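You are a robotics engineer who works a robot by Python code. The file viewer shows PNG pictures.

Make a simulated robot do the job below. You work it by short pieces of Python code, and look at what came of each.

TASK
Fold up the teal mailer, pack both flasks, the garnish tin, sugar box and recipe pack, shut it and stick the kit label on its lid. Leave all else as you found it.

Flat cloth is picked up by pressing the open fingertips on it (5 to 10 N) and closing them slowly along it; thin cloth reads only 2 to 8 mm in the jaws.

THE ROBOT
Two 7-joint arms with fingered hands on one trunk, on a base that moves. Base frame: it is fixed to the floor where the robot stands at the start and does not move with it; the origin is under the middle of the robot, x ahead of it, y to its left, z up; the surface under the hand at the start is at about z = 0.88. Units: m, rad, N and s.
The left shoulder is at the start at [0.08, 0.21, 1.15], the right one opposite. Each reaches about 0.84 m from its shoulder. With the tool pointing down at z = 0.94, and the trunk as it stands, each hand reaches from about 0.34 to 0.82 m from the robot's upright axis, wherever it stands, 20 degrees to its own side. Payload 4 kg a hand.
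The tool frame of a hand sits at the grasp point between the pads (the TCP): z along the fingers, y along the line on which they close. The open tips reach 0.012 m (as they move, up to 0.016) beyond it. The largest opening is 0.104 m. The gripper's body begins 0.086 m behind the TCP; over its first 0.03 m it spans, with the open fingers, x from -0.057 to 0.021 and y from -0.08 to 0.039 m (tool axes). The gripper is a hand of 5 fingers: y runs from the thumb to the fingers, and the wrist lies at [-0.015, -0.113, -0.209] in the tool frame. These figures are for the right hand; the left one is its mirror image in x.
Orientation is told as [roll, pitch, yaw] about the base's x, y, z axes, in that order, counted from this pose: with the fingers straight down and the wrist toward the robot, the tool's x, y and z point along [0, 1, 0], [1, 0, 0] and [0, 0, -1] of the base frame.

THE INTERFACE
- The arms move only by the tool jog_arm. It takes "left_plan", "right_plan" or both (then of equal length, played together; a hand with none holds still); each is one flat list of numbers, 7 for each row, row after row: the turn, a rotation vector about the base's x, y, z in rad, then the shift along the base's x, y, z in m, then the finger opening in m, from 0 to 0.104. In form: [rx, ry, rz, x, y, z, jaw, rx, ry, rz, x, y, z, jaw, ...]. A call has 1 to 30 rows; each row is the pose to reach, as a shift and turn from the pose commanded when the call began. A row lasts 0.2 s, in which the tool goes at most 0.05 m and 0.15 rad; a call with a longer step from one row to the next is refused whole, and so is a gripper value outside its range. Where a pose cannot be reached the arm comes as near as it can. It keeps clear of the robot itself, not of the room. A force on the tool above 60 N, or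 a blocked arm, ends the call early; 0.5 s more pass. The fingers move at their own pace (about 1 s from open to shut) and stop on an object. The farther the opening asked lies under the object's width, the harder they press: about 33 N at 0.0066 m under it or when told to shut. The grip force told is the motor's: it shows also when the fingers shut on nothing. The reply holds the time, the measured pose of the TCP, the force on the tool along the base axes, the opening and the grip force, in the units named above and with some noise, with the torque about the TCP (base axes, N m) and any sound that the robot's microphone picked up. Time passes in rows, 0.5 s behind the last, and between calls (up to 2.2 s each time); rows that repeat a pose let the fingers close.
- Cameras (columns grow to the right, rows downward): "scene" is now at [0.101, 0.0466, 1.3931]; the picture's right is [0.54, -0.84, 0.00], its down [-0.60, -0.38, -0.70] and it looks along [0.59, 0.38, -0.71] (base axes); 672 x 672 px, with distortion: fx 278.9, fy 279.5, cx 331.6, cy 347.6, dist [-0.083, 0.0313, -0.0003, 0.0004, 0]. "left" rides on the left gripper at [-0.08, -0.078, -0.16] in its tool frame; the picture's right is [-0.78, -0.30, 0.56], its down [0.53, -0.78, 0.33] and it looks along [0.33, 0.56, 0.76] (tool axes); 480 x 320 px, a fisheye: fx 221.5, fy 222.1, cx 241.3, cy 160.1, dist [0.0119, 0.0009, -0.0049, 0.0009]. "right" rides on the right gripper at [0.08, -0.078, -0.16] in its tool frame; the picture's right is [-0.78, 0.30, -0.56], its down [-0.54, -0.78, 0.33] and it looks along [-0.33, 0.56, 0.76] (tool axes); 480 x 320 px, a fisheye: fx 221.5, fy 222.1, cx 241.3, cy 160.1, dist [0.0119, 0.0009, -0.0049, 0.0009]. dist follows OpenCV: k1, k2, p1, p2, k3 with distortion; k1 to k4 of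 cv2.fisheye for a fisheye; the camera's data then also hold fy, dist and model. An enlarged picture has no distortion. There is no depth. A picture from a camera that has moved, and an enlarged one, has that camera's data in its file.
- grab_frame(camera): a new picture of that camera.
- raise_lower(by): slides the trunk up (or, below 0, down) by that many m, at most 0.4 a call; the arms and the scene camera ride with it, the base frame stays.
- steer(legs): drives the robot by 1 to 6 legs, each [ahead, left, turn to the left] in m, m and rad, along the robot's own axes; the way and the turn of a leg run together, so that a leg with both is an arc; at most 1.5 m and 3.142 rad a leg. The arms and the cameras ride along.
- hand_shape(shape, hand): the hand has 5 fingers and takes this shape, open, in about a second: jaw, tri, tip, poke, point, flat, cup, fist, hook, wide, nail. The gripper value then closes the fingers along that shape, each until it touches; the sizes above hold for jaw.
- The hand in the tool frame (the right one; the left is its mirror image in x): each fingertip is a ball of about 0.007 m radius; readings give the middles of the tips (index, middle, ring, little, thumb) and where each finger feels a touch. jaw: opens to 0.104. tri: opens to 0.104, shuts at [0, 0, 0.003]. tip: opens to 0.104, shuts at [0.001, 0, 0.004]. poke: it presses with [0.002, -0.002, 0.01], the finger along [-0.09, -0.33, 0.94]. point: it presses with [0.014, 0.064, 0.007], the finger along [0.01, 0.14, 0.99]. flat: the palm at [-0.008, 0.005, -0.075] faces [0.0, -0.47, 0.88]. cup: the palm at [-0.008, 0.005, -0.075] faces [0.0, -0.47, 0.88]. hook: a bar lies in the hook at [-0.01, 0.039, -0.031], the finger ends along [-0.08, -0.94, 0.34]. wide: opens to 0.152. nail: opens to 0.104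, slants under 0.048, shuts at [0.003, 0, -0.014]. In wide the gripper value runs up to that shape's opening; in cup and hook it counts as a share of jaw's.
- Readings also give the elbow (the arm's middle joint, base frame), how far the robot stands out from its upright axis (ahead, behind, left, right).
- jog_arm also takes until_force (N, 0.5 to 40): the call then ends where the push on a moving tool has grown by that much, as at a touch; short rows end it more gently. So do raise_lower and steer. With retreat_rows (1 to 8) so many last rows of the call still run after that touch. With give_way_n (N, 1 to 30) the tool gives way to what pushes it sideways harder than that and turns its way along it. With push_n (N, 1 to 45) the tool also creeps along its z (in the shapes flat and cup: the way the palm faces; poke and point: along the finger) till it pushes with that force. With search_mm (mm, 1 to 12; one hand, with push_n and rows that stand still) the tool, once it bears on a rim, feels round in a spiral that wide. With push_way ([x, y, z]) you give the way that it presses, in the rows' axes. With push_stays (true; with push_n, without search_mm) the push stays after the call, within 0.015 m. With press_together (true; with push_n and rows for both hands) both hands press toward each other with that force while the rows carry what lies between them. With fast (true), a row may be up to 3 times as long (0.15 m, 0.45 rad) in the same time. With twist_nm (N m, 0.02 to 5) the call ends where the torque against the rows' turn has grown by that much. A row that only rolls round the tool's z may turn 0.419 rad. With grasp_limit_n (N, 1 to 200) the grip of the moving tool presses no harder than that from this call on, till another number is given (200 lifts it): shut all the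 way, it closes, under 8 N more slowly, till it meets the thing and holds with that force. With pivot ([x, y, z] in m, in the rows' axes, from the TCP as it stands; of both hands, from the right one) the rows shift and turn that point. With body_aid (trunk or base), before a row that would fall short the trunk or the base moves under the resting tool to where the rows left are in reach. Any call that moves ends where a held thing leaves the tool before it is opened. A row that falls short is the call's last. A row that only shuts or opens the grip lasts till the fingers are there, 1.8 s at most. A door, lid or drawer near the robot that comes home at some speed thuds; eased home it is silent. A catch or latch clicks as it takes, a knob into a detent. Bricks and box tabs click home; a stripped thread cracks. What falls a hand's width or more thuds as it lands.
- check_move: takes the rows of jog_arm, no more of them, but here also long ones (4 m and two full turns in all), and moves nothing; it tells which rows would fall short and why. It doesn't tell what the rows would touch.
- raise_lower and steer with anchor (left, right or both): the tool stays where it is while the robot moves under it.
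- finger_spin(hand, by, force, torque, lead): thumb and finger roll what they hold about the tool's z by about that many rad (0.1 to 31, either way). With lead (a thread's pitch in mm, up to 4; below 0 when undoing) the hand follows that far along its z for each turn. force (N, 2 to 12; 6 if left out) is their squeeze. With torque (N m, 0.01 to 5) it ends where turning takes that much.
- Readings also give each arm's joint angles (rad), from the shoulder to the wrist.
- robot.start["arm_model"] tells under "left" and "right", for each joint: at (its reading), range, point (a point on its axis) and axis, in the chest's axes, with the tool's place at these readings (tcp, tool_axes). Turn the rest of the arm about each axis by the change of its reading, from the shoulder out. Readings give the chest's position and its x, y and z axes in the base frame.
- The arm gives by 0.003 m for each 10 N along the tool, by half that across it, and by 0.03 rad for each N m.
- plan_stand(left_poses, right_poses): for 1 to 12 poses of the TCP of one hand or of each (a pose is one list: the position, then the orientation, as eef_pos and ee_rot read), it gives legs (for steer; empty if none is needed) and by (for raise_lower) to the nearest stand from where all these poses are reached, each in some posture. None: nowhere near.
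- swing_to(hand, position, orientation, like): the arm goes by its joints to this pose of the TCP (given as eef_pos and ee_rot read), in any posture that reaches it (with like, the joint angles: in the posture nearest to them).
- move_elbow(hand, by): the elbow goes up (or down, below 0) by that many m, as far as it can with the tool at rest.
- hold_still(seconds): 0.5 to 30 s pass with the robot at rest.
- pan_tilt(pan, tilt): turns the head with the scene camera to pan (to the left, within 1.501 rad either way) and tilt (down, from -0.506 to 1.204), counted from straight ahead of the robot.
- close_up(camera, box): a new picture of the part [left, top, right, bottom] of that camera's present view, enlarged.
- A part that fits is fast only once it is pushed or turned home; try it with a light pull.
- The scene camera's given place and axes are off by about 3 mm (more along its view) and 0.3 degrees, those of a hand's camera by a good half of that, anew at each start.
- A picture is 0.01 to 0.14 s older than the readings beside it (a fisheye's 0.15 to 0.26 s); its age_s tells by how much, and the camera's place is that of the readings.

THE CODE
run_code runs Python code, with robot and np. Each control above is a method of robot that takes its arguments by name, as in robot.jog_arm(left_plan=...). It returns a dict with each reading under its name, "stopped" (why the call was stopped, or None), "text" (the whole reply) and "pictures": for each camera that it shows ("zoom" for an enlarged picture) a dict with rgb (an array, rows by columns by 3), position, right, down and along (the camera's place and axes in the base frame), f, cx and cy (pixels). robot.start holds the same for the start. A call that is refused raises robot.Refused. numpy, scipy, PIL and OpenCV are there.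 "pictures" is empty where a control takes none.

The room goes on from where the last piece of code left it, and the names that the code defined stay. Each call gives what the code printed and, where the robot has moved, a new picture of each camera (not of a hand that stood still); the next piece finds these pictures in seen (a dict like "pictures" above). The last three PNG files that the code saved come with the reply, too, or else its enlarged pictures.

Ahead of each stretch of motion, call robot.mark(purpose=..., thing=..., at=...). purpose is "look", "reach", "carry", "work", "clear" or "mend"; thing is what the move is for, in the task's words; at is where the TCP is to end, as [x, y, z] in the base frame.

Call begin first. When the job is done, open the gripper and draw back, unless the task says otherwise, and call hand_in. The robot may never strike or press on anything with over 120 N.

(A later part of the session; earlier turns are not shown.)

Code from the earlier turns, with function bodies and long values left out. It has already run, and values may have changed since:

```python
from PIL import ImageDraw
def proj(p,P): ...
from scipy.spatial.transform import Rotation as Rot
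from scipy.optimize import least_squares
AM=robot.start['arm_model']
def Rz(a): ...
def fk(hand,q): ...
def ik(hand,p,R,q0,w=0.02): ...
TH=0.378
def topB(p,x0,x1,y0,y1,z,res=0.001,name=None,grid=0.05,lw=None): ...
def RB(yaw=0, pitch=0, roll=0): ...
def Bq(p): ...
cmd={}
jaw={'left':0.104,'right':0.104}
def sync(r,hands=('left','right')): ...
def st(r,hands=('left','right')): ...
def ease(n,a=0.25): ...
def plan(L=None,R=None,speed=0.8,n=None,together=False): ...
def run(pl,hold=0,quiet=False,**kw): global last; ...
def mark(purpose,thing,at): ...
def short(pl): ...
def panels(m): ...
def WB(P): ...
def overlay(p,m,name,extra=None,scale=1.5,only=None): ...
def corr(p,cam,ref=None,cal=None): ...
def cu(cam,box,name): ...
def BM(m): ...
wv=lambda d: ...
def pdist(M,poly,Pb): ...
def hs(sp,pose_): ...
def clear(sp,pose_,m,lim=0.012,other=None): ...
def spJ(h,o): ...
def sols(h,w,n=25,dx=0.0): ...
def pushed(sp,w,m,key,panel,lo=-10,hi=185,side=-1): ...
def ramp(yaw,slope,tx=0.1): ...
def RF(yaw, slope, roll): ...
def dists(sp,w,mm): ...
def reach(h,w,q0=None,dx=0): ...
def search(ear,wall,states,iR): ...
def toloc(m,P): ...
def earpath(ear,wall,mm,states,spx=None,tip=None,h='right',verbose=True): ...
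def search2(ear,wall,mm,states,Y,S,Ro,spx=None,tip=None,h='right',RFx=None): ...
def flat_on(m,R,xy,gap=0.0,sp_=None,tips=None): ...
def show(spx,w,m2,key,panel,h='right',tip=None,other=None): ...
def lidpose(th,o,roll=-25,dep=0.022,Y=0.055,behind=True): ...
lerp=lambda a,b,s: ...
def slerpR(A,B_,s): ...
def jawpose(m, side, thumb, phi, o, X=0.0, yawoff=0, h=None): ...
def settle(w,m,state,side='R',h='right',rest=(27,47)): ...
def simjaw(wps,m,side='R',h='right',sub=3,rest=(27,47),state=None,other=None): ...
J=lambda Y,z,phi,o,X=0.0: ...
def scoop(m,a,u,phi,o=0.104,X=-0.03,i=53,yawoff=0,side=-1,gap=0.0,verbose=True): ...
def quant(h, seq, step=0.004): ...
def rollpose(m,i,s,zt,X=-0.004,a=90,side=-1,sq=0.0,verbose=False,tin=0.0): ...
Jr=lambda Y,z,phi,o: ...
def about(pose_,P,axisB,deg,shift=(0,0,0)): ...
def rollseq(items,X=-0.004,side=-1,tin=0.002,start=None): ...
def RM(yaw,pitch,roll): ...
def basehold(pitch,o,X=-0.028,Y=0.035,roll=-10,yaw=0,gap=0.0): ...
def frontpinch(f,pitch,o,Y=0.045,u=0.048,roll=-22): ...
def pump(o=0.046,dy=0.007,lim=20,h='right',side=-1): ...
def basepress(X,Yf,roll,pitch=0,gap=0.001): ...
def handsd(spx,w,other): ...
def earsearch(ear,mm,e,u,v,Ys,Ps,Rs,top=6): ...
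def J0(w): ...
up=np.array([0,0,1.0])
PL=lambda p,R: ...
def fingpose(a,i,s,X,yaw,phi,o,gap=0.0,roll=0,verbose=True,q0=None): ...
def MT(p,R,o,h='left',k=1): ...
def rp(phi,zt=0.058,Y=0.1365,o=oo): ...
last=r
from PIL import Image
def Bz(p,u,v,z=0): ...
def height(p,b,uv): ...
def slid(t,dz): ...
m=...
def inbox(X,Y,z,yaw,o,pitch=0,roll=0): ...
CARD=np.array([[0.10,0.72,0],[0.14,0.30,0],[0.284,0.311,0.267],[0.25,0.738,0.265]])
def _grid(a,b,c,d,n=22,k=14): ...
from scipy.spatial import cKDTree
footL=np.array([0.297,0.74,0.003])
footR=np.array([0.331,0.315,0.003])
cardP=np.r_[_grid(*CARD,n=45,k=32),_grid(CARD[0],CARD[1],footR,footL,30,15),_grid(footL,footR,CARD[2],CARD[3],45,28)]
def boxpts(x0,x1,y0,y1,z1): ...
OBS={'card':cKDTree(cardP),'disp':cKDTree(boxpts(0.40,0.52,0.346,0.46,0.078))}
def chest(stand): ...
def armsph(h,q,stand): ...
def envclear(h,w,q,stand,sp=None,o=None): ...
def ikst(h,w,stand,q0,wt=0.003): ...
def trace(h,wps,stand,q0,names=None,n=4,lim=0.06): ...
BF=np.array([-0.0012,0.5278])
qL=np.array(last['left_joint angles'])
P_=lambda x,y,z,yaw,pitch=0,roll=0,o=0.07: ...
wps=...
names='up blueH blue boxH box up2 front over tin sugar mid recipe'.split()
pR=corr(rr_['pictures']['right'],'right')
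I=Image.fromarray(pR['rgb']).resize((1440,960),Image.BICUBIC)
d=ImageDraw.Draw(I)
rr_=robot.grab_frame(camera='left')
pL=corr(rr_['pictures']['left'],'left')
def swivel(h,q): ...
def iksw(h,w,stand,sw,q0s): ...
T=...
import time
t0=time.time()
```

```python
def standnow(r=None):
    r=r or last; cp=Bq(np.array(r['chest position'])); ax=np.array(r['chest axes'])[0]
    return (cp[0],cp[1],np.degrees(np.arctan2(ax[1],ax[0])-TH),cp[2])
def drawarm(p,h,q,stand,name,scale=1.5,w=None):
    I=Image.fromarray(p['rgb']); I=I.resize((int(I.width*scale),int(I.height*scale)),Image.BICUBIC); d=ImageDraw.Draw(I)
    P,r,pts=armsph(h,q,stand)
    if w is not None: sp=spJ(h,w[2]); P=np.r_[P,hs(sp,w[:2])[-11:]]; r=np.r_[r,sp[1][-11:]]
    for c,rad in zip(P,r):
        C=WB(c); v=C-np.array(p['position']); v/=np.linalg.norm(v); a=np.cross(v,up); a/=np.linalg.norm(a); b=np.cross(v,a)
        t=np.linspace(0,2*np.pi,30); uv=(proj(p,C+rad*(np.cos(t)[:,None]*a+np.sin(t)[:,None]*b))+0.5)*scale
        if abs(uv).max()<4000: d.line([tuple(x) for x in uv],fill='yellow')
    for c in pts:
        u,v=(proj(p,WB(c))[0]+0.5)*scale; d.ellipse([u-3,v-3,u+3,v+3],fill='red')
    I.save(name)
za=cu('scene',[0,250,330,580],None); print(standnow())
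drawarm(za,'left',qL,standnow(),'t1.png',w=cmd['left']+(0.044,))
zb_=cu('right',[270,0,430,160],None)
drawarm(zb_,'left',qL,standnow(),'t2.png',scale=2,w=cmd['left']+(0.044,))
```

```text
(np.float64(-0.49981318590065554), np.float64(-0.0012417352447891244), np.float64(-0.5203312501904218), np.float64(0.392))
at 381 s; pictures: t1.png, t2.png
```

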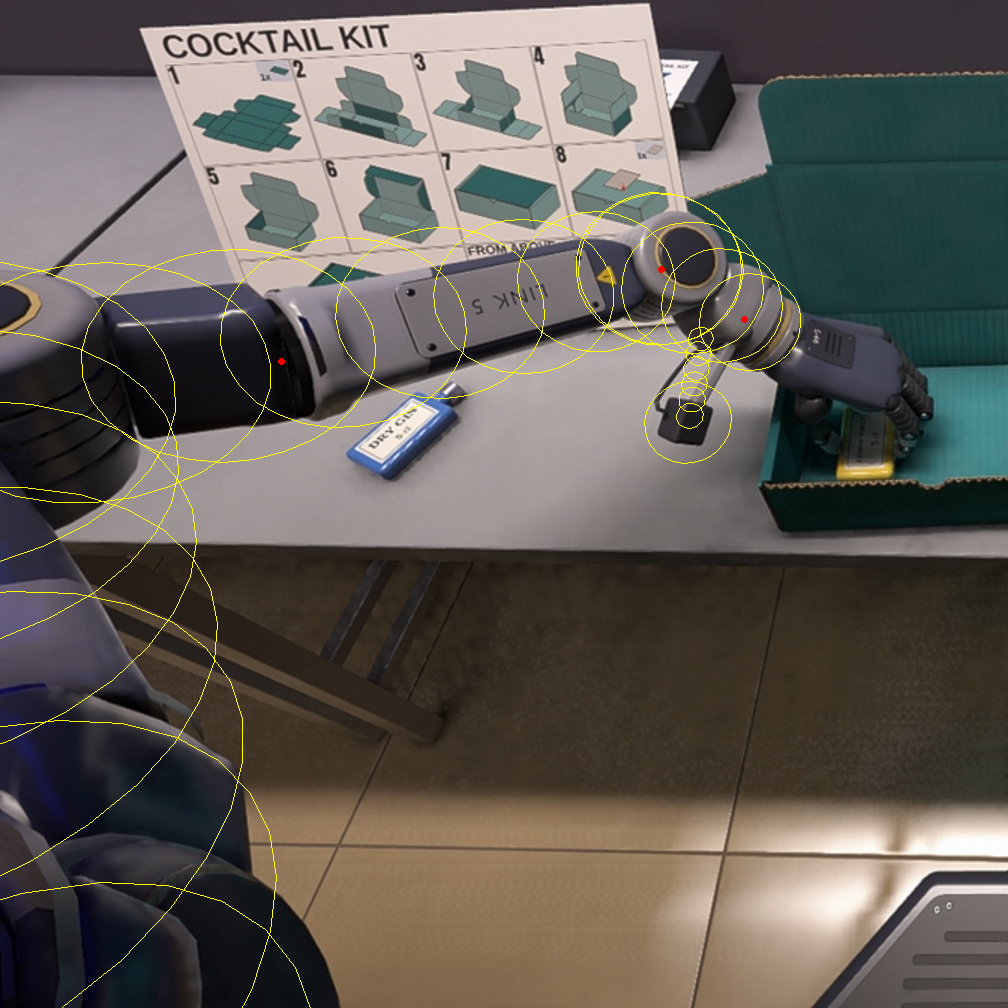

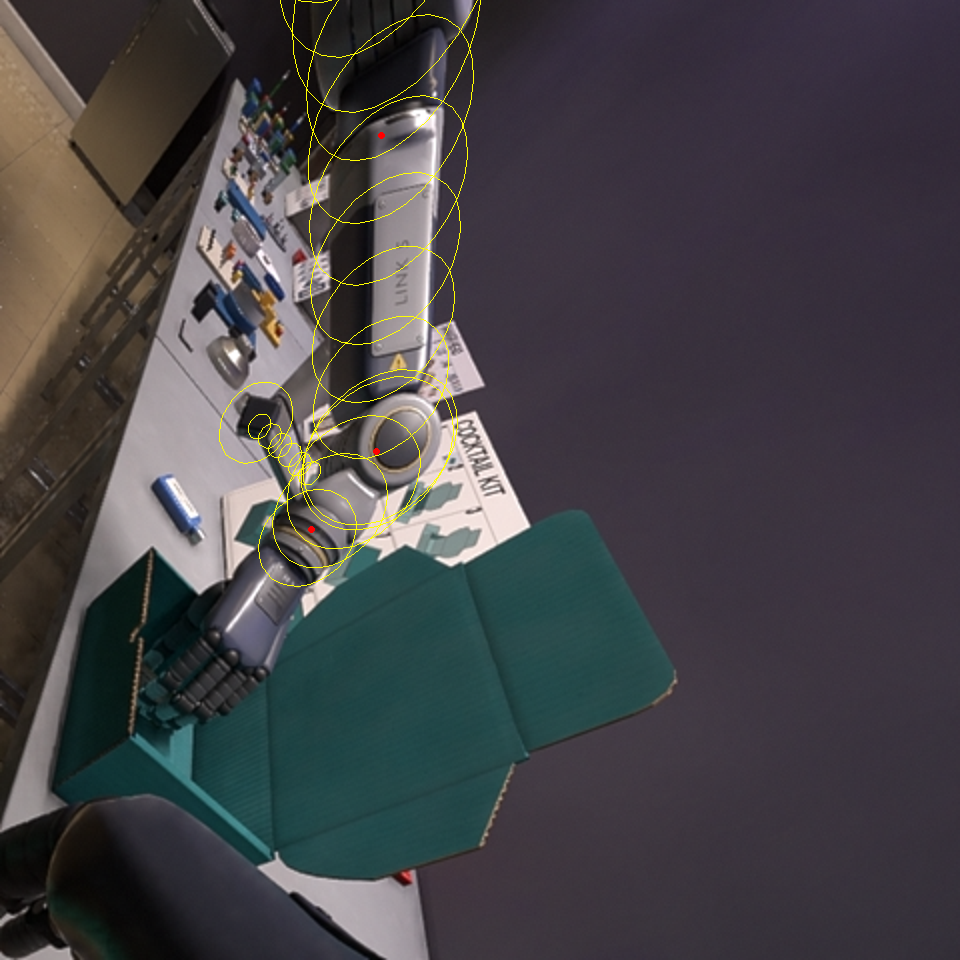

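```python
c=cmd['left']
ups=[(c[0]+up*0.004,c[1],0.054),(c[0]+up*0.105,c[1],0.054)]
for mid in [P_(-0.01,0.33,0.13,-20,0,0),P_(-0.01,0.33,0.13,-20,15,0),P_(-0.01,0.33,0.13,-20,-10,-15),P_(-0.01,0.33,0.13,-20,0,15)]:
    pl=plan(L=ups+[mid,P_(*BF,0.07,64),P_(*BF,0.017,64)],speed=0.9); print(short(pl))
for stand in [(-0.36,0.25,-10,0.392),(-0.33,0.3,-15,0.45),(-0.3,0.33,-20,0.5),(-0.28,0.3,-25,0.5)]:
    print(stand)
    for k,w in dict(blueH=P_(*BF,0.11,-116),blue=P_(*BF,0.017,-116),boxH=inbox(-0.012,-0.008,0.12,-90,0.05),box=inbox(-0.012,-0.008,0.02,-90,0.05)).items():
        out=[]; q=qL
        for sw in (60,75,90):
            ok,q2=iksw('left',w,stand,sw,[q,qL])
            if ok: q=q2; c_,pts=envclear('left',w,q,stand); out.append('%d:%d %s'%(sw,1000*min(c_['cardA'],c_['boxA']),np.round(q,1).tolist()))
            else: out.append('%d:x'%sw)
        print('  ',k,' | '.join(out))
```

```text
32 rows: left hand would fall short: row 16, 17, 18, 19, 20, 21, 22, 23, 24, 25, 26, 27, 28, 29, 30 (row 16: the arm would meet the robot's body; short by 0.02 m and 0.122 rad; another posture of the arm reaches the last pose; with body_ai
32 rows: left hand would fall short: row 22, 23, 24, 25, 26, 27, 28, 29, 30 (row 22: joint 5, 7 at its end (1 is at the shoulder); short by 0.003 m and 0.035 rad; another posture of the arm reaches the last pose; with body_aid the robot lo
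37 rows: left hand would fall short: row 22, 23, 24, 25, 26, 27, 28, 29, 30 (row 22: joint 5, 7 at its end (1 is at the shoulder); short by 0.018 m and 0.122 rad; another posture of the arm reaches the last pose; with body_aid the robot lo
32 rows: left hand would fall short: row 21, 22, 23, 24, 25, 26, 27, 28, 29, 30 (row 21: joint 5, 7 at its end (1 is at the shoulder); short by 0.019 m and 0.122 rad; another posture of the arm reaches the last pose; with body_aid the robo
(-0.36, 0.25, -10, 0.392)
   blueH 60:145 [1.4, 1.8, -2.1, 1.7, -0.7, 1.2, 1.1] | 75:145 [1.5, 1.6, -1.9, 1.7, -0.9, 1.4, 1.3] | 90:145 [1.6, 1.4, -1.7, 1.7, -1.1, 1.5, 1.4]
   blue 60:100 [1.4, 1.6, -2.2, 1.6, -0.8, 1.1, 1.1] | 75:100 [1.5, 1.4, -2.1, 1.6, -1.0, 1.3, 1.2] | 90:100 [1.5, 1.3, -1.9, 1.6, -1.2, 1.4, 1.3]
   boxH 60:x | 75:x | 90:x
   box 60:x | 75:x | 90:x
(-0.33, 0.3, -15, 0.45)
   blueH 60:145 [1.5, 1.7, -2.2, 1.9, -0.8, 1.0, 1.2] | 75:145 [1.6, 1.5, -2.1, 1.9, -1.1, 1.2, 1.3] | 90:145 [1.7, 1.3, -1.9, 1.9, -1.2, 1.4, 1.4]
   blue 60:100 [1.5, 1.5, -2.4, 1.7, -0.9, 0.9, 1.1] | 75:100 [1.6, 1.3, -2.2, 1.7, -1.2, 1.1, 1.2] | 90:100 [1.7, 1.2, -2.1, 1.7, -1.4, 1.2, 1.3]
   boxH 60:x | 75:x | 90:x
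   box 60:x | 75:x | 90:x
(-0.3, 0.33, -20, 0.5)
   blueH 60:145 [1.7, 1.6, -2.4, 1.9, -1.0, 0.8, 1.3] | 75:145 [1.8, 1.4, -2.2, 1.9, -1.2, 1.0, 1.4] | 90:x
   blue 60:100 [1.6, 1.3, -2.5, 1.7, -1.1, 0.8, 1.2] | 75:100 [1.7, 1.2, -2.4, 1.7, -1.3, 0.9, 1.2] | 90:x
   boxH 60:x | 75:x | 90:x
   box 60:35 [-0.2, 1.3, -2.3, 1.3, 0.5, -0.3, 1.3] | 75:37 [-0.1, 1.2, -2.2, 1.3, 0.7, -0.4, 1.0] | 90:36 [-0.1, 1.1, -2.0, 1.3, 0.7, -0.5, 0.7]
(-0.28, 0.3, -25, 0.5)
   blueH 60:x | 75:x | 90:x
   blue 60:x | 75:x | 90:x
   boxH 60:49 [-0.0, 1.6, -2.3, 1.7, 0.6, -0.5, 1.4] | 75:45 [0.1, 1.4, -2.1, 1.7, 0.7, -0.6, 1.1] | 90:44 [0.2, 1.3, -2.0, 1.7, 0.7, -0.8, 0.9]
   box 60:20 [-0.1, 1.3, -2.4, 1.5, 0.2, -0.4, 1.6] | 75:24 [0.0, 1.2, -2.2, 1.5, 0.4, -0.5, 1.3] | 90:26 [0.1, 1.1, -2.1, 1.5, 0.5, -0.6, 0.9]
at 381 s; pictures: scene
```

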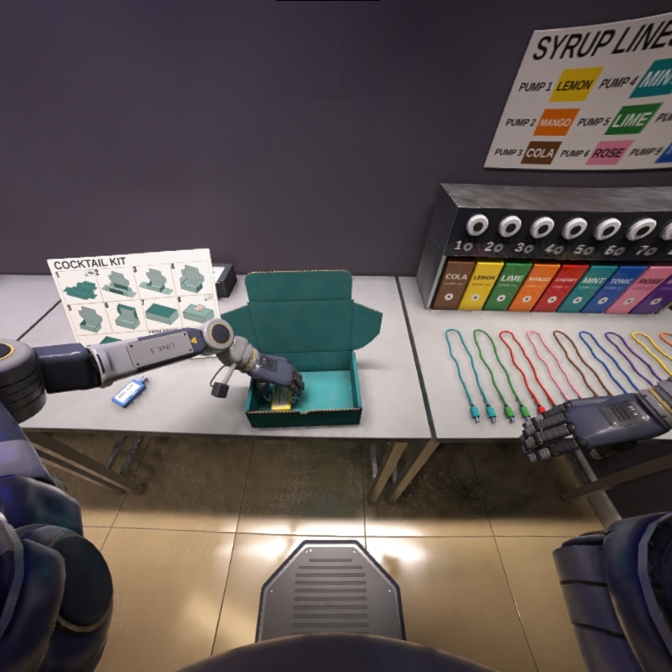

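```python
for stand in [(-0.42,0.12,-0.5,0.392),(-0.43,0.10,-0.5,0.392)]:
    print(stand)
    trace('left',[inbox(-0.012,0.06,0.13,-90,0.05),P_(*BF,0.09,-116),P_(*BF,0.017,-116),P_(-0.01,0.35,0.12,-105),inbox(-0.012,-0.008,0.12,-90,0.05),inbox(-0.012,-0.008,0.02,-90,0.05)],stand,qL)
def legs_to(X,Y,hd):
    s=standnow(); a=np.radians(s[2]); d=np.array([X-s[0],Y-s[1]]); t=np.radians(hd)-a
    # an arc: the way is turned by half the turn and a little longer than the chord
    ah=a+t/2; k=1.0 if abs(t)<1e-4 else (t/2)/np.sin(t/2)
    return [float(k*(d[0]*np.cos(ah)+d[1]*np.sin(ah))),float(k*(-d[0]*np.sin(ah)+d[1]*np.cos(ah))),float(t)]
print(legs_to(-0.425,0.115,-0.52))
c=cmd['left']; sh=np.array([0.075,0.116])
pl=plan(L=[(c[0]+up*0.05,c[1],0.054),(c[0]+wv([0,0.01,0.105]),c[1],0.056),inbox(-0.03,0.2,0.125,-100,0.064),P_(*(BF-sh),0.085,-116,o=0.072)],speed=0.8)
print(short(pl))
for w in pl['left']: print(toloc(m,w[0])[0].round(3),clear(spJ('left',w[2]),w[:2],m,0.015))
```

```text
(-0.42, 0.12, -0.5, 0.392)
0 True [ 0.5   1.84 -2.02  1.75 -0.89  0.53  2.41] elb [-0.1   0.48  0.48] d 0.35 {'boxH': 45}
1 True [ 1.11  1.57 -1.97  0.99 -0.82  1.63  0.9 ] elb [-0.22  0.6   0.4 ] d 0.51 {}
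2 True [ 1.06  1.42 -2.03  0.87 -0.88  1.55  0.82] elb [-0.21  0.59  0.36] d 0.53 {}
3 True [ 1.07  1.67 -1.91  1.55 -0.77  1.2   1.51] elb [-0.21  0.6   0.43] d 0.40 {}
4 True [ 0.24  1.86 -2.11  1.64 -0.85  0.44  2.52] elb [-0.07  0.41  0.49] d 0.38 {'boxA': 50, 'boxH': 49}
5 True [ 0.17  1.61 -2.25  1.51 -0.95  0.3   2.45] elb [-0.05  0.39  0.42] d 0.41 {'boxA': 42, 'boxH': 42}
(-0.43, 0.1, -0.5, 0.392)
0 True [ 0.57  1.8  -1.99  1.73 -0.89  0.59  2.35] elb [-0.11  0.48  0.47] d 0.36 {'boxH': 45}
1 True [ 1.07  1.55 -1.96  0.86 -0.84  1.69  0.84] elb [-0.22  0.58  0.39] d 0.53 {}
2 True [ 1.01  1.4  -2.01  0.73 -0.89  1.62  0.75] elb [-0.21  0.57  0.35] d 0.55 {}
3 True [ 1.08  1.65 -1.9   1.48 -0.77  1.26  1.46] elb [-0.22  0.58  0.42] d 0.42 {}
4 True [ 0.32  1.82 -2.07  1.63 -0.87  0.49  2.47] elb [-0.08  0.41  0.48] d 0.38 {'boxA': 50, 'boxH': 49}
5 True [ 0.25  1.58 -2.21  1.51 -0.96  0.36  2.38] elb [-0.06  0.39  0.41] d 0.41 {'boxA': 42, 'boxH': 42}
[0.07375480478389347, 0.11691613476597429, 5.781406470718037e-06]
14 rows: every row is in reach
[-0.011  0.061  0.019] base:midT 8 iL:thenar 15 TABLE:midT 11
[-0.011  0.061  0.028] iL:thenar 15
[-0.011  0.061  0.047] 
[-0.011  0.061  0.073] 
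[-0.011  0.068  0.118] 
[-0.012  0.087  0.122] 
[-0.018  0.126  0.122] 
[-0.025  0.172  0.122] 
[-0.032  0.213  0.122] 
[-0.039  0.249  0.117] 
[-0.046  0.286  0.108] 
[-0.053  0.32   0.097] 
[-0.059  0.344  0.088] 
[-0.062  0.358  0.082]
at 381 s; pictures: scene
```

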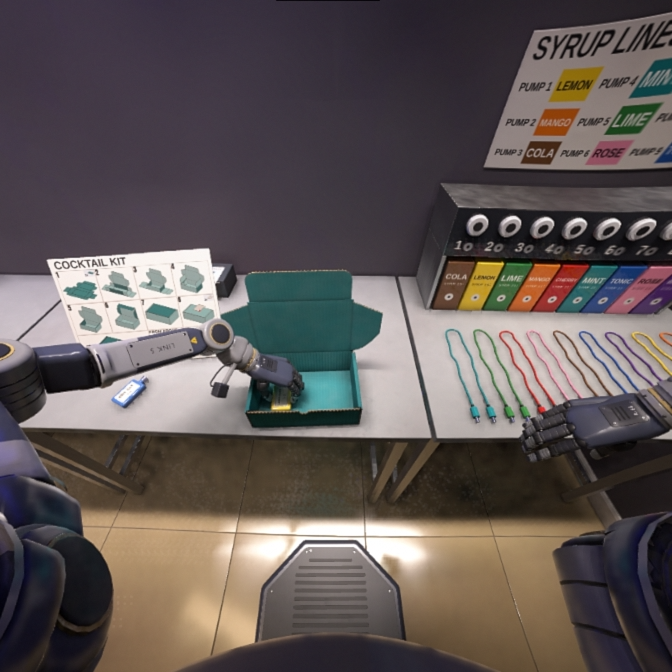

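```python
def drive(legs,**kw):
    global last
    r=robot.steer(legs=legs,**kw); last=r; sync(r); print('stand',np.round(standnow(r),3),r['stopped'],[l for l in r['text'].split('\n') if 'heard' in l or 'bump' in l]); return r
def lift(by,**kw):
    global last
    r=robot.raise_lower(by=by,**kw); last=r; sync(r); print('stand',np.round(standnow(r),3),r['stopped']); return r
c=cmd['left']; sh=np.array([0.070,0.101])
mark('clear','lemon flask',c[0]+up*0.105)
r=run({'left':[(c[0],c[1],0.055)]},quiet=True)
mark('reach','gin flask',WB([*BF,0.0165]))
pl=plan(L=[(c[0]+up*0.05,c[1],0.055),(c[0]+wv([0,0.01,0.105]),c[1],0.057),inbox(-0.03,0.2,0.125,-100,0.064),P_(*(BF-sh),0.085,-116,o=0.072)],speed=0.8)
r=run(pl)
r=drive([legs_to(-0.43,0.10,-0.52)]); st(r,('left',))
z1=cu('scene',[90,300,440,500],'z1.png')
zl=cu('left',[140,80,380,320],'zl.png')
topB(zl,-0.08,0.1,0.44,0.62,0.901,res=0.0003,name='t1.png')
```

```text
left B [-0.0723  0.4283  0.0854] roll,-pitch,yaw [   0.1   -0.1 -115.9] F [-1.1 -0.9 -1. ] T [0.01 0.02 0.  ] open 0.0716 grip 0.1 q [ 1.09  1.53 -1.92  0.88 -0.88  1.69  0.86]
  > left joints allow a turn about the tool's z of: [2.094, -1.745]
stand [-0.43   0.099 -0.564  0.392] None []
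left B [-0.001   0.5269  0.0846] roll,-pitch,yaw [   0.1   -0.1 -115.9] F [-0.5 -0.4 -1. ] T [-0.01  0.   -0.01] open 0.0716 grip 0.2 q [ 1.09  1.53 -1.92  0.88 -0.88  1.69  0.86]
at 388 s; pictures: scene, right, left, z1.png, zl.png, t1.png
```

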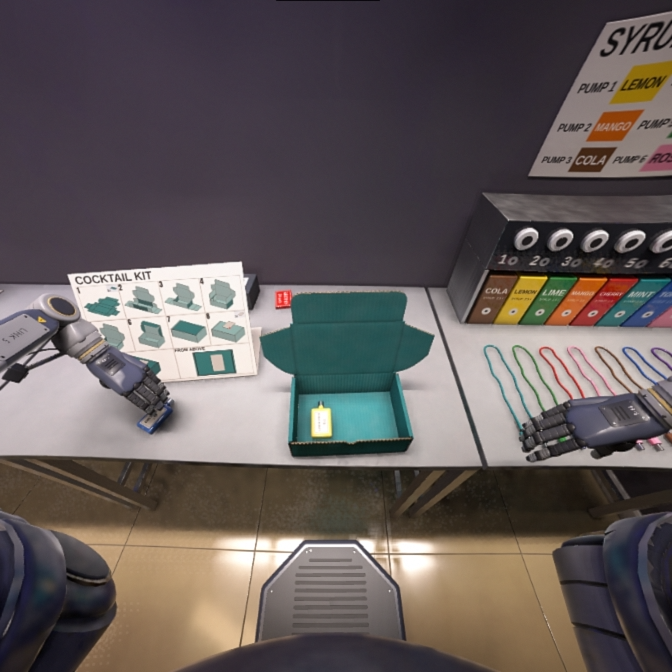

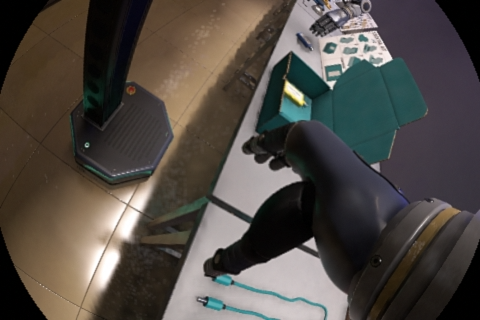

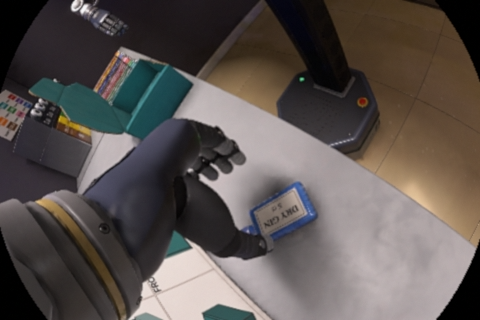

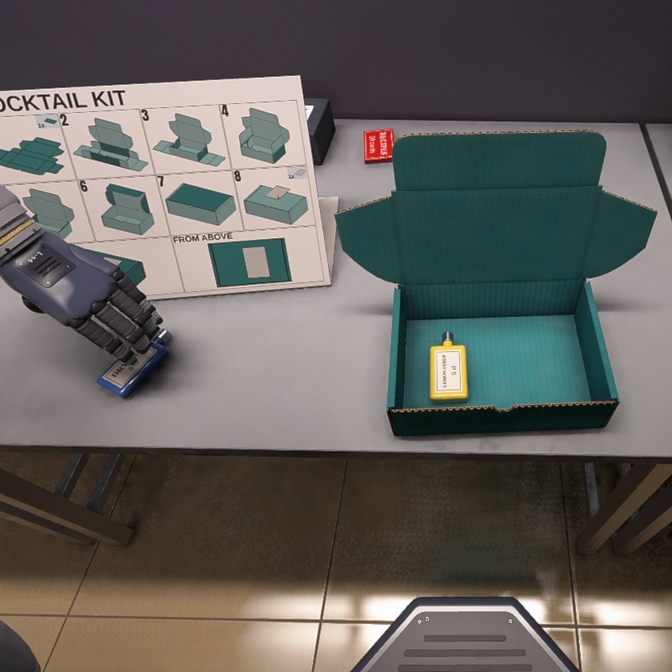

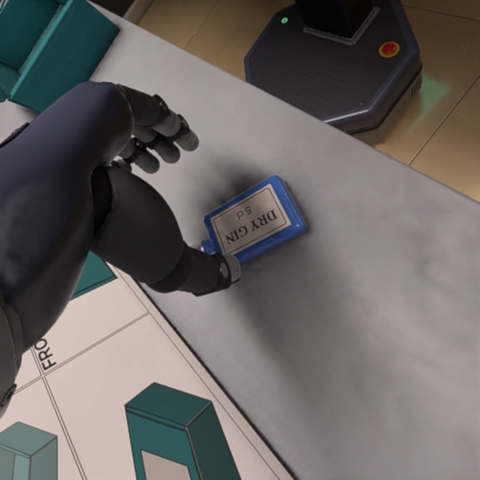

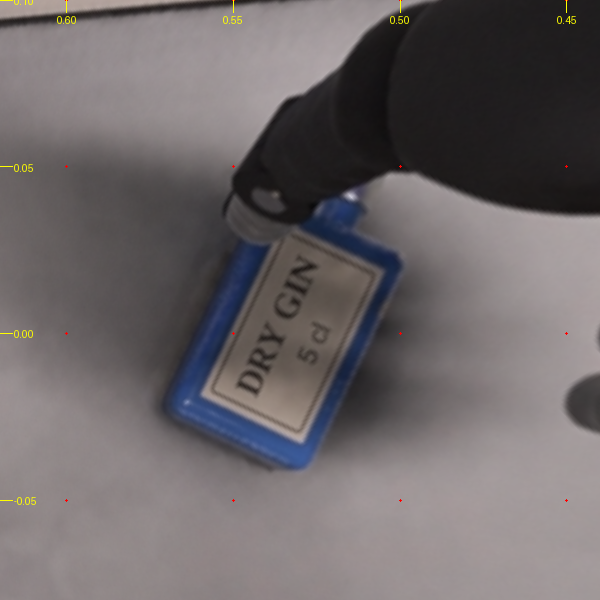

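```python
g=P_(-0.002,0.5305,0.0168,-115.9,o=0.072)
dn=plan(L=[g],speed=0.35,n=6)['left']
r=run({'left':dn+[g[:2]+(0.0,)]},hold=1,grasp_limit_n=15)
c=cmd['left']
wl=[(c[0]+wv([-0.003,-0.004,0.04]),c[1],0.0),P_(-0.02,0.38,0.118,-106,o=0.0),inbox(-0.014,0.10,0.128,-93,0.0),inbox(-0.012,-0.002,0.105,-90,0.0),inbox(-0.012,-0.008,0.05,-90,0.0),inbox(-0.012,-0.008,0.0245,-90,0.0)]
pl=plan(L=wl,speed=0.8); print(short(pl))
for w in pl['left']: print(toloc(m,w[0])[0].round(3),clear(spJ('left',0.044),w[:2],m,0.02))
overlay(z1,m,'o1.png')
```

```text
left B [-0.0036  0.5314  0.0161] roll,-pitch,yaw [   0.1   -0.1 -116. ] F [-0.6  0.4 -0.1] T [-0.04  0.03 -0.01] open 0.0429 grip 14.7 q [ 1.04  1.39 -1.97  0.75 -0.93  1.63  0.76]
  > left_mean force: [0.02, -0.09, -0.04]
  > left_touch: [[-0.0055, 0.0233, 0.0029], [0.0105, 0.0219, 0.004], [0.0282, 0.0207, 0.0009], -, [-0.0013, -0.0264, 0.0026]]
  > right_mean force: [0.16, 0.21, -0.08]
  > left joints allow a turn about the tool's z of: [2.967, -1.92]
19 rows: every row is in reach
[0.015 0.474 0.029] 
[0.014 0.471 0.05 ] 
[0.011 0.462 0.068] 
[0.006 0.433 0.086] 
[0.001 0.393 0.101] 
[-0.004  0.35   0.112] 
[-0.008  0.312  0.116] 
[-0.01   0.276  0.119] 
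[-0.012  0.239  0.121] 
[-0.013  0.201  0.123] 
[-0.014  0.163  0.124] 
[-0.014  0.125  0.125] 
[-0.014  0.087  0.125] 
[-0.013  0.042  0.119] 
[-0.012  0.006  0.109] 
[-0.012 -0.005  0.089] 
[-0.012 -0.008  0.056] 
[-0.012 -0.008  0.035] 
[-0.012 -0.008  0.021] base:midT 10 TABLE:midT 13
at 391 s; pictures: scene, left, o1.png
```

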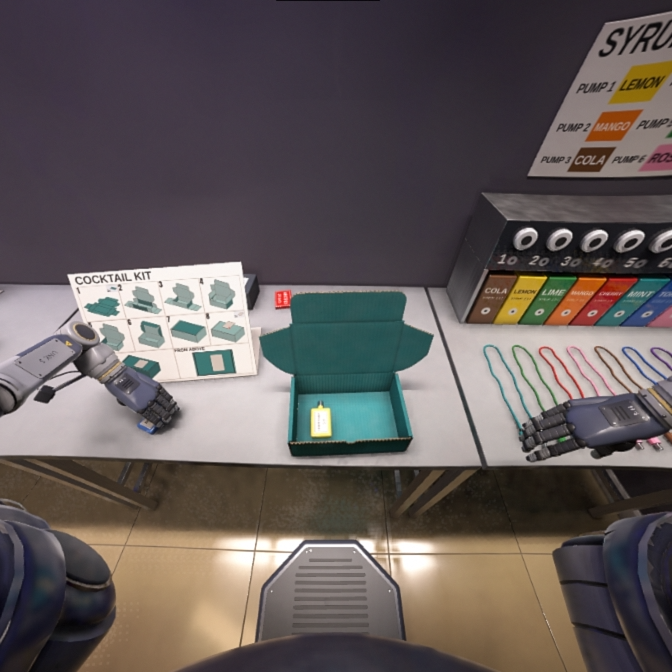

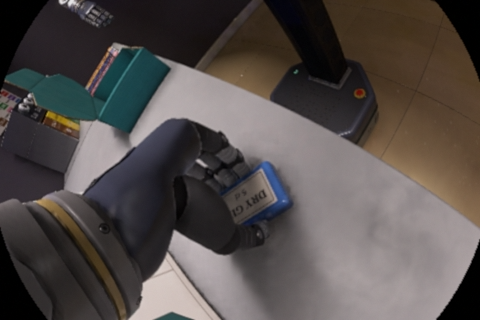

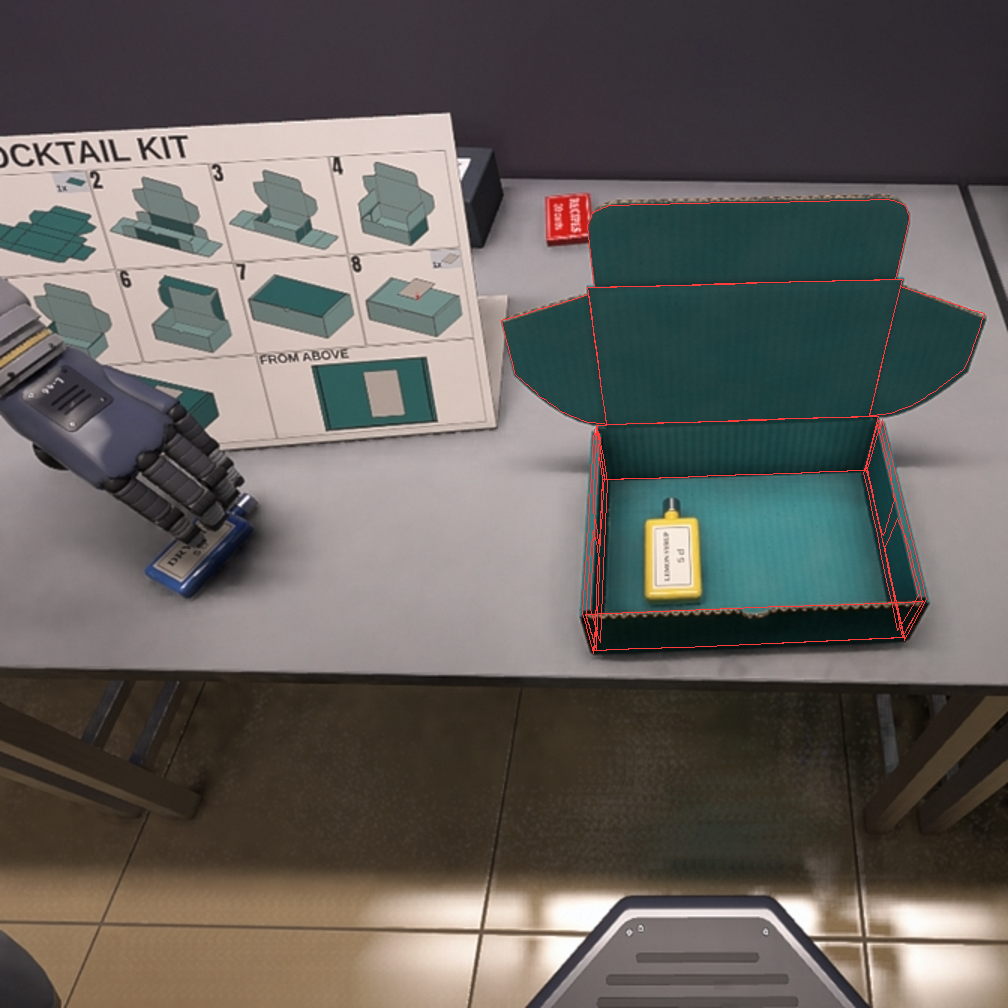

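```python
mark('carry','gin flask',inbox(-0.012,-0.008,0.0195,-90,0.0)[0])
r=run(pl)
c=cmd['left']
r=run({'left':[(c[0]-up*d,c[1],0.0) for d in (0.0025,0.004,0.0055,0.007)]},until_force=2.0)
z1=cu('scene',[250,300,450,500],'z1.png')
```

```text
left B [-0.016   0.0481  0.0254] roll,-pitch,yaw [  0.1   0.1 -88.5] F [-0.7  0.1 -0.9] T [ 0.02  0.01 -0.03] open 0.0409 grip 14.6 q [ 0.27  1.58 -2.18  1.53 -1.06  0.38  2.46]
  > left_touch: [[-0.0067, 0.023, 0.0034], [0.011, 0.0219, 0.0042], [0.0273, 0.0233, 0.0005], -, [0.0011, -0.0255, 0.0036]]
  > left joints allow a turn about the tool's z of: [6.283, -0.175]
left B [-0.0145  0.0478  0.0201] roll,-pitch,yaw [  0.    0.1 -88.5] F [0.8 1.5 0. ] T [-0.03 -0.01  0.01] open 0.0409 grip 15.4 q [ 0.27  1.56 -2.18  1.52 -1.06  0.38  2.45]
  > left_touch: [[-0.0057, 0.0229, 0.0043], [0.0116, 0.0226, 0.0037], [0.0274, 0.0217, 0.0012], -, [0.0009, -0.0252, 0.0028]]
  > left joints allow a turn about the tool's z of: [6.283, -0.175]
  > stopped in row 4 (left hand): the force on the tool changed by as much as was asked; the commanded pose now lies on the row's line, as far along as the tool got
STOPPED stopped in row 4 (left hand): the force on the tool changed by as much as was asked; the commanded pose now lies on the row's line, as far along as the tool got
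at 397 s; pictures: scene, left, z1.png
```

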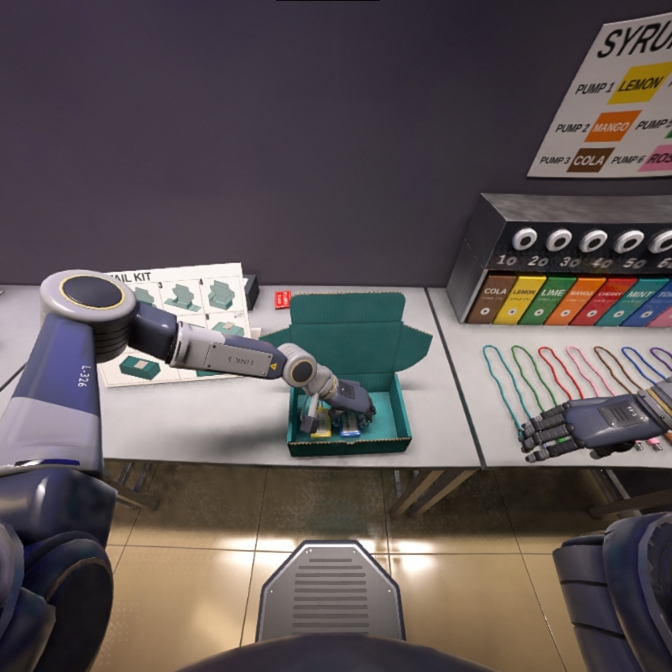

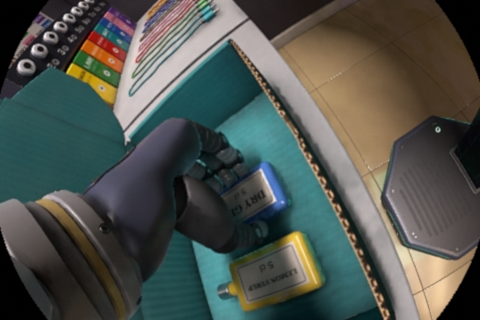

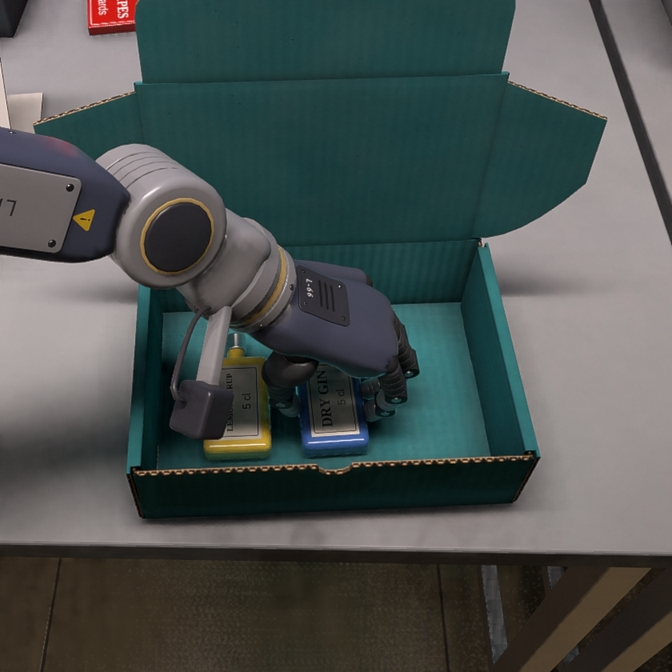

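```python
lidP=np.concatenate([ (M@np.c_[g[:,0],g[:,1],0*g[:,0],0*g[:,0]+1].T).T[:,:3] for k,(M,poly) in panels(m).items() if k in ('lid','tuck','wL','wR') for g in [np.concatenate([np.linspace(poly[i],poly[(i+1)%len(poly)],12) for i in range(len(poly))])]])
lidT=cKDTree(lidP)
def ana(S,w,sw,h='left'):
    Wr=Bq(w[0]+w[1]@np.array([0.015 if h=='left' else -0.015,-0.113,-0.209])); a=Wr-S; d=np.linalg.norm(a)
    if d>0.595: return -1,-1,d
    a/=d; u=np.array([0,0,1.0])-a*a[2]; u/=np.linalg.norm(u); v=np.cross(u,a)*(1 if h=='left' else -1); s=np.radians(sw)
    E=S+a*d/2+np.sqrt(0.301**2-d*d/4)*(u*np.cos(s)+v*np.sin(s))
    P=np.r_[np.linspace(S,E,7),np.linspace(E,Wr,10)[1:]]; r=np.r_[np.full(6,0.055),0.06,np.linspace(0.048,0.04,8),0.048]
    return (OBS['card'].query(P)[0]-r).min(),(lidT.query(P)[0]-r).min(),d
T={'tin':P_(0.45,0.62,0.017,-90),'sugar':P_(0.44,0.535,0.017,-90),'recipe':P_(0.455,0.245,0.014,-90),'box':inbox(-0.012,-0.055,0.02,-90,0.05)}
res=[]
for X in (0.0,0.03,0.06,0.09):
  for Y in (0.45,0.5,0.55,0.6,0.65):
    for Z in (0.46,0.5,0.54,0.58):
        S=np.array([X,Y,Z]); row=[]
        for k,w in T.items():
            v=[ana(S,w,sw) for sw in (60,75,90)]; row.append((min(min(x[0],x[1]) for x in v),v[0][2]))
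        res.append((min(x[0] for x in row),S,row))
res.sort(key=lambda t:-t[0])
for c,S,row in res[:14]: print(S,[(int(a*1000),round(b,2)) for a,b in row])
```

```text
[0.06 0.65 0.46] [(65, np.float64(0.48)), (47, np.float64(0.46)), (43, np.float64(0.56)), (26, np.float64(0.59))]
[0.09 0.65 0.46] [(75, np.float64(0.45)), (59, np.float64(0.43)), (57, np.float64(0.53)), (24, np.float64(0.59))]
[0.03 0.6  0.54] [(39, np.float64(0.55)), (37, np.float64(0.53)), (46, np.float64(0.59)), (24, np.float64(0.58))]
[0.03 0.65 0.46] [(53, np.float64(0.5)), (34, np.float64(0.49)), (22, np.float64(0.58)), (30, np.float64(0.58))]
[0.06 0.6  0.54] [(46, np.float64(0.53)), (43, np.float64(0.51)), (65, np.float64(0.57)), (20, np.float64(0.58))]
[0.09 0.6  0.54] [(54, np.float64(0.51)), (49, np.float64(0.48)), (82, np.float64(0.55)), (17, np.float64(0.58))]
[0.03 0.6  0.5 ] [(33, np.float64(0.53)), (27, np.float64(0.51)), (40, np.float64(0.57)), (14, np.float64(0.56))]
[0.06 0.6  0.5 ] [(42, np.float64(0.51)), (34, np.float64(0.48)), (55, np.float64(0.55)), (10, np.float64(0.56))]
[0.   0.6  0.46] [(18, np.float64(0.54)), (8, np.float64(0.51)), (16, np.float64(0.58)), (12, np.float64(0.54))]
[0.03 0.6  0.46] [(30, np.float64(0.51)), (16, np.float64(0.49)), (27, np.float64(0.56)), (7, np.float64(0.54))]
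[0.06 0.55 0.58] [(48, np.float64(0.57)), (47, np.float64(0.54)), (69, np.float64(0.58)), (7, np.float64(0.56))]
[0.09 0.6  0.5 ] [(50, np.float64(0.48)), (41, np.float64(0.46)), (74, np.float64(0.53)), (6, np.float64(0.56))]
[0.09 0.55 0.58] [(50, np.float64(0.55)), (50, np.float64(0.52)), (86, np.float64(0.56)), (2, np.float64(0.57))]
[0.06 0.6  0.46] [(40, np.float64(0.49)), (26, np.float64(0.46)), (45, np.float64(0.53)), (2, np.float64(0.54))]
at 397 s; pictures: none, as the robot has not moved
```

```python
F=(-0.135,0.508,-30,0.49); G=standnow()
def rebase(w,s0,s1):
    c0,R0s=chest(s0); c1,R1s=chest(s1); D=R1s@R0s.T
    return (c1+D@(w[0]-c0),D@w[1])+tuple(w[2:])
hovT=P_(0.435,0.60,0.325,-88,o=0.075)
trav=rebase(hovT,F,G); print('travel pose',Bq(trav[0]))
c=cmd['left']; eyL=wv(BM(m)[:3,:3]@np.array([0,1.0,0]))
c2=(c[0]+eyL*0.02,c[1])
wl=[(c2[0]+up*0.05,c[1],0.053),(c2[0]+wv([-0.004,0.02,0.115]),c[1],0.056),P_(-0.015,0.27,0.19,-74,o=0.066),trav]
save=cmd['left']; cmd['left']=c2; j0=jaw['left']; jaw['left']=0.053
plT=plan(L=wl,speed=0.8); cmd['left']=save; jaw['left']=j0
print(short({'left':[c2+(0.053,)]+plT['left']}))
q=trace('left',[c2+(0.053,)]+wl,G,np.array(last['left_joint angles']))
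print('swivel',swivel('left',q))
q=trace('left',[hovT,P_(0.445,0.615,0.2,-88),P_(0.45,0.62,0.1,-88),P_(0.45,0.62,0.017,-88)],F,q); print('swivel',swivel('left',q))
# sweep of the drive: both hands and arms against card and box
qT=trace('left',[trav],G,q); qR=np.array(last['right_joint angles'])
for t in np.linspace(0,1,6):
    s=tuple(np.array(G)+(np.array(F)-np.array(G))*np.array([t,t,t,1]))
    a=envclear('left',rebase(trav,G,s),qT,s)[0]; b=envclear('right',rebase(cmd['right']+(0.104,),G,s),qR,s)[0]
    print(round(t,1),int(1000*min(a.values())),min(a,key=a.get),int(1000*min(b.values())),min(b,key=b.get))
print(legs_to(*F[:3]))
```

```text
travel pose [0.0219 0.4574 0.229 ]
17 rows: every row is in reach
0 True [ 0.35  1.54 -2.17  1.54 -1.05  0.4   2.38] elb [-0.07  0.42  0.4 ] d 0.40 {'boxA': 41, 'boxH': 41}
1 True [ 0.38  1.67 -2.1   1.62 -1.01  0.46  2.43] elb [-0.08  0.43  0.43] d 0.39 {'boxA': 45, 'boxH': 45}
2 True [ 0.5   1.81 -1.98  1.72 -0.93  0.58  2.43] elb [-0.1   0.46  0.47] d 0.36 {'boxH': 55}
3 True [ 1.15  1.89 -1.8   1.86 -0.79  0.8   2.21] elb [-0.25  0.57  0.49] d 0.33 {'boxH': 43}
4 True [ 1.41  1.85 -1.73  1.47 -0.68  1.13  1.98] elb [-0.32  0.59  0.48] d 0.42 {}
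swivel 72.30062453739042
0 True [ 1.41  1.85 -1.73  1.47 -0.68  1.13  1.98] elb [0.2  0.88 0.58] d 0.42 {'wall': 57}
1 True [ 1.37  1.6  -1.91  1.39 -0.81  0.98  1.82] elb [0.22 0.89 0.51] d 0.44 {'wall': 47}
2 True [ 1.32  1.38 -2.    1.22 -0.88  0.91  1.67] elb [0.23 0.87 0.44] d 0.47 {'wall': 42}
3 True [ 1.25  1.18 -2.02  1.   -0.89  0.87  1.51] elb [0.23 0.85 0.39] d 0.51 {'wall': 42}
swivel 78.3455523403833
0 True [ 1.41  1.84 -1.72  1.47 -0.7   1.14  1.99] elb [-0.32  0.59  0.48] d 0.42 {}
0.0 197 cardH 241 boxH
0.2 117 cardH 201 boxH
0.4 57 cardH 170 boxH
0.6 51 cardH 153 boxH
0.8 104 cardH 135 boxH
1.0 57 wall 120 boxH
[0.17761712703534246, 0.4791139129869925, -0.5135336224222115]
at 397 s; pictures: scene
```

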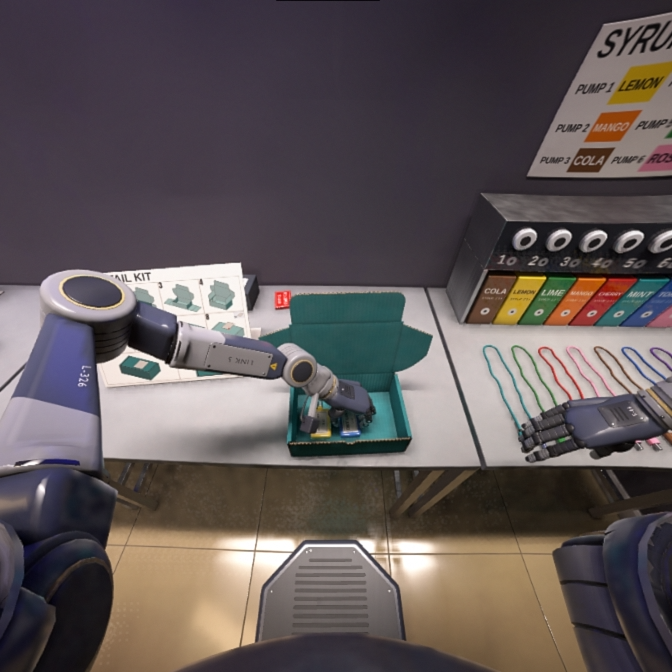

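```python
mark('carry','gin flask',c2[0])
r=run({'left':[(c[0]+eyL*0.02*t+up*0.0006*np.sin(np.pi*t),c[1],0.0) for t in ease(4)]},quiet=True)
mark('clear','gin flask',c2[0]+up*0.11)
r=run({'left':[(c2[0],c2[1],0.053)]},quiet=True)
mark('reach','garnish tin',WB([0.45,0.62,0.017]))
r=run(plT)
z1=cu('scene',[250,300,450,500],'z1.png'); overlay(z1,m,'o1.png')
```

```text
left B [0.0212 0.4575 0.2287] roll,-pitch,yaw [ -0.2  -0.1 -58.3] F [0.4 0.4 0.6] T [-0.02  0.02 -0.01] open 0.0748 grip 0.1 q [ 1.43  1.72 -1.57  1.5  -0.87  1.22  2.1 ]
  > left joints allow a turn about the tool's z of: [1.396, -0.349]
at 404 s; pictures: scene, left, z1.png, o1.png
```

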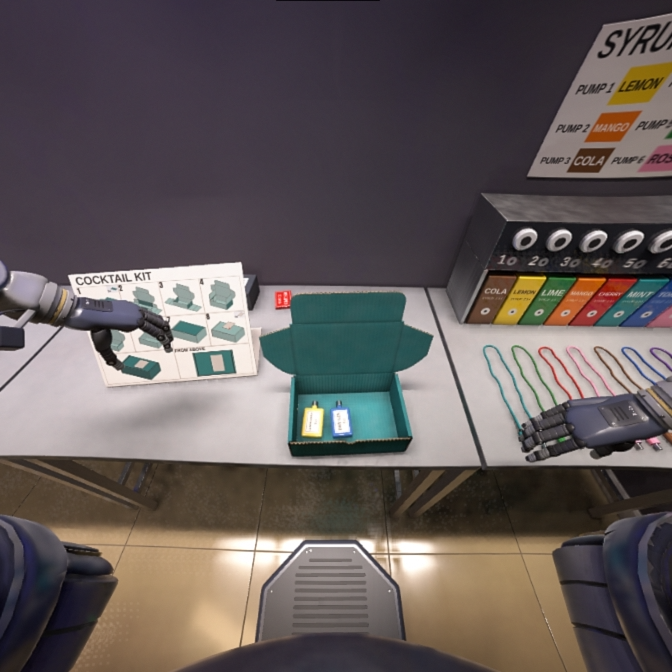

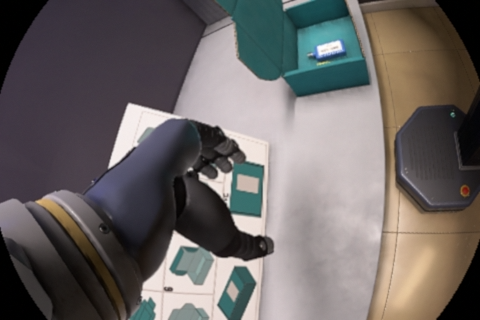

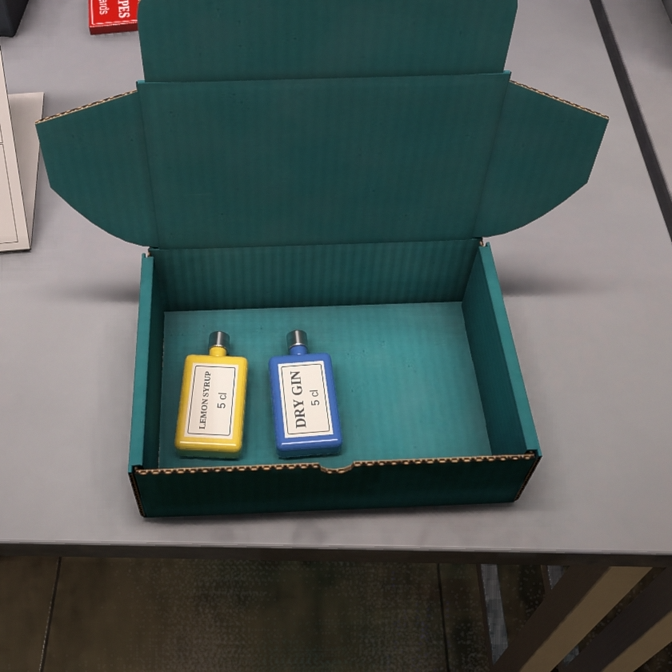

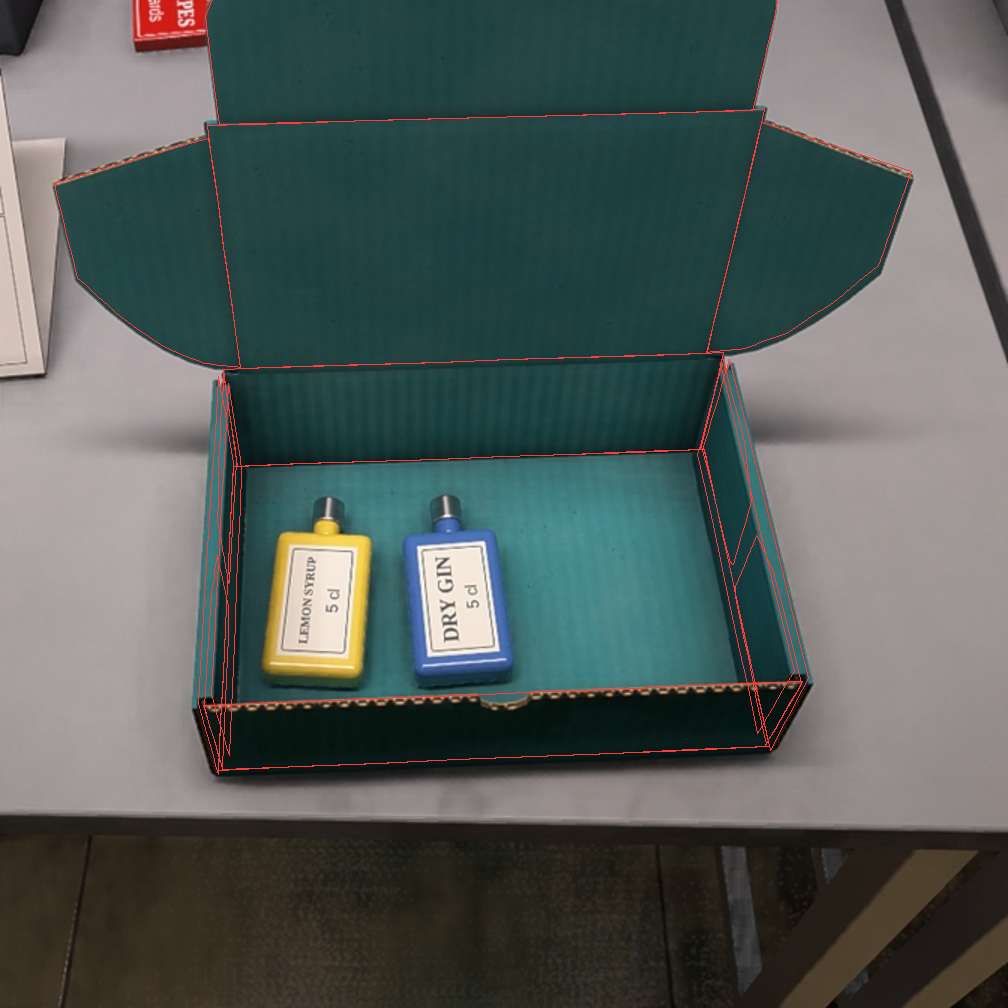

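```python
r=lift(0.10)
r=drive([legs_to(*F[:3])]); st(r)
zl=cu('left',[120,60,400,320],'zl.png')
z1=cu('scene',[0,150,400,550],'z1.png')
```

```text
stand [-0.43   0.099 -0.577  0.493] None
stand [ -0.134   0.517 -29.48    0.494] None []
left B [0.4341 0.6119 0.3277] roll,-pitch,yaw [ -0.1  -0.1 -87.2] F [-0.1 -0.4  0.2] T [ 0.01 -0.01  0.02] open 0.0749 grip 0.1 q [ 1.43  1.71 -1.57  1.5  -0.88  1.22  2.11]
right B [-0.0919  0.026   0.2606] roll,-pitch,yaw [ 0.1  0.2 59.3] F [-0.  -0.1  0.1] T [-0.01  0.   -0.02] open 0.0984 grip 0.1 q [ 1.8   1.42 -1.52  1.66  2.07 -1.7  -1.63]
at 410 s; pictures: scene, right, left, zl.png, z1.png
```

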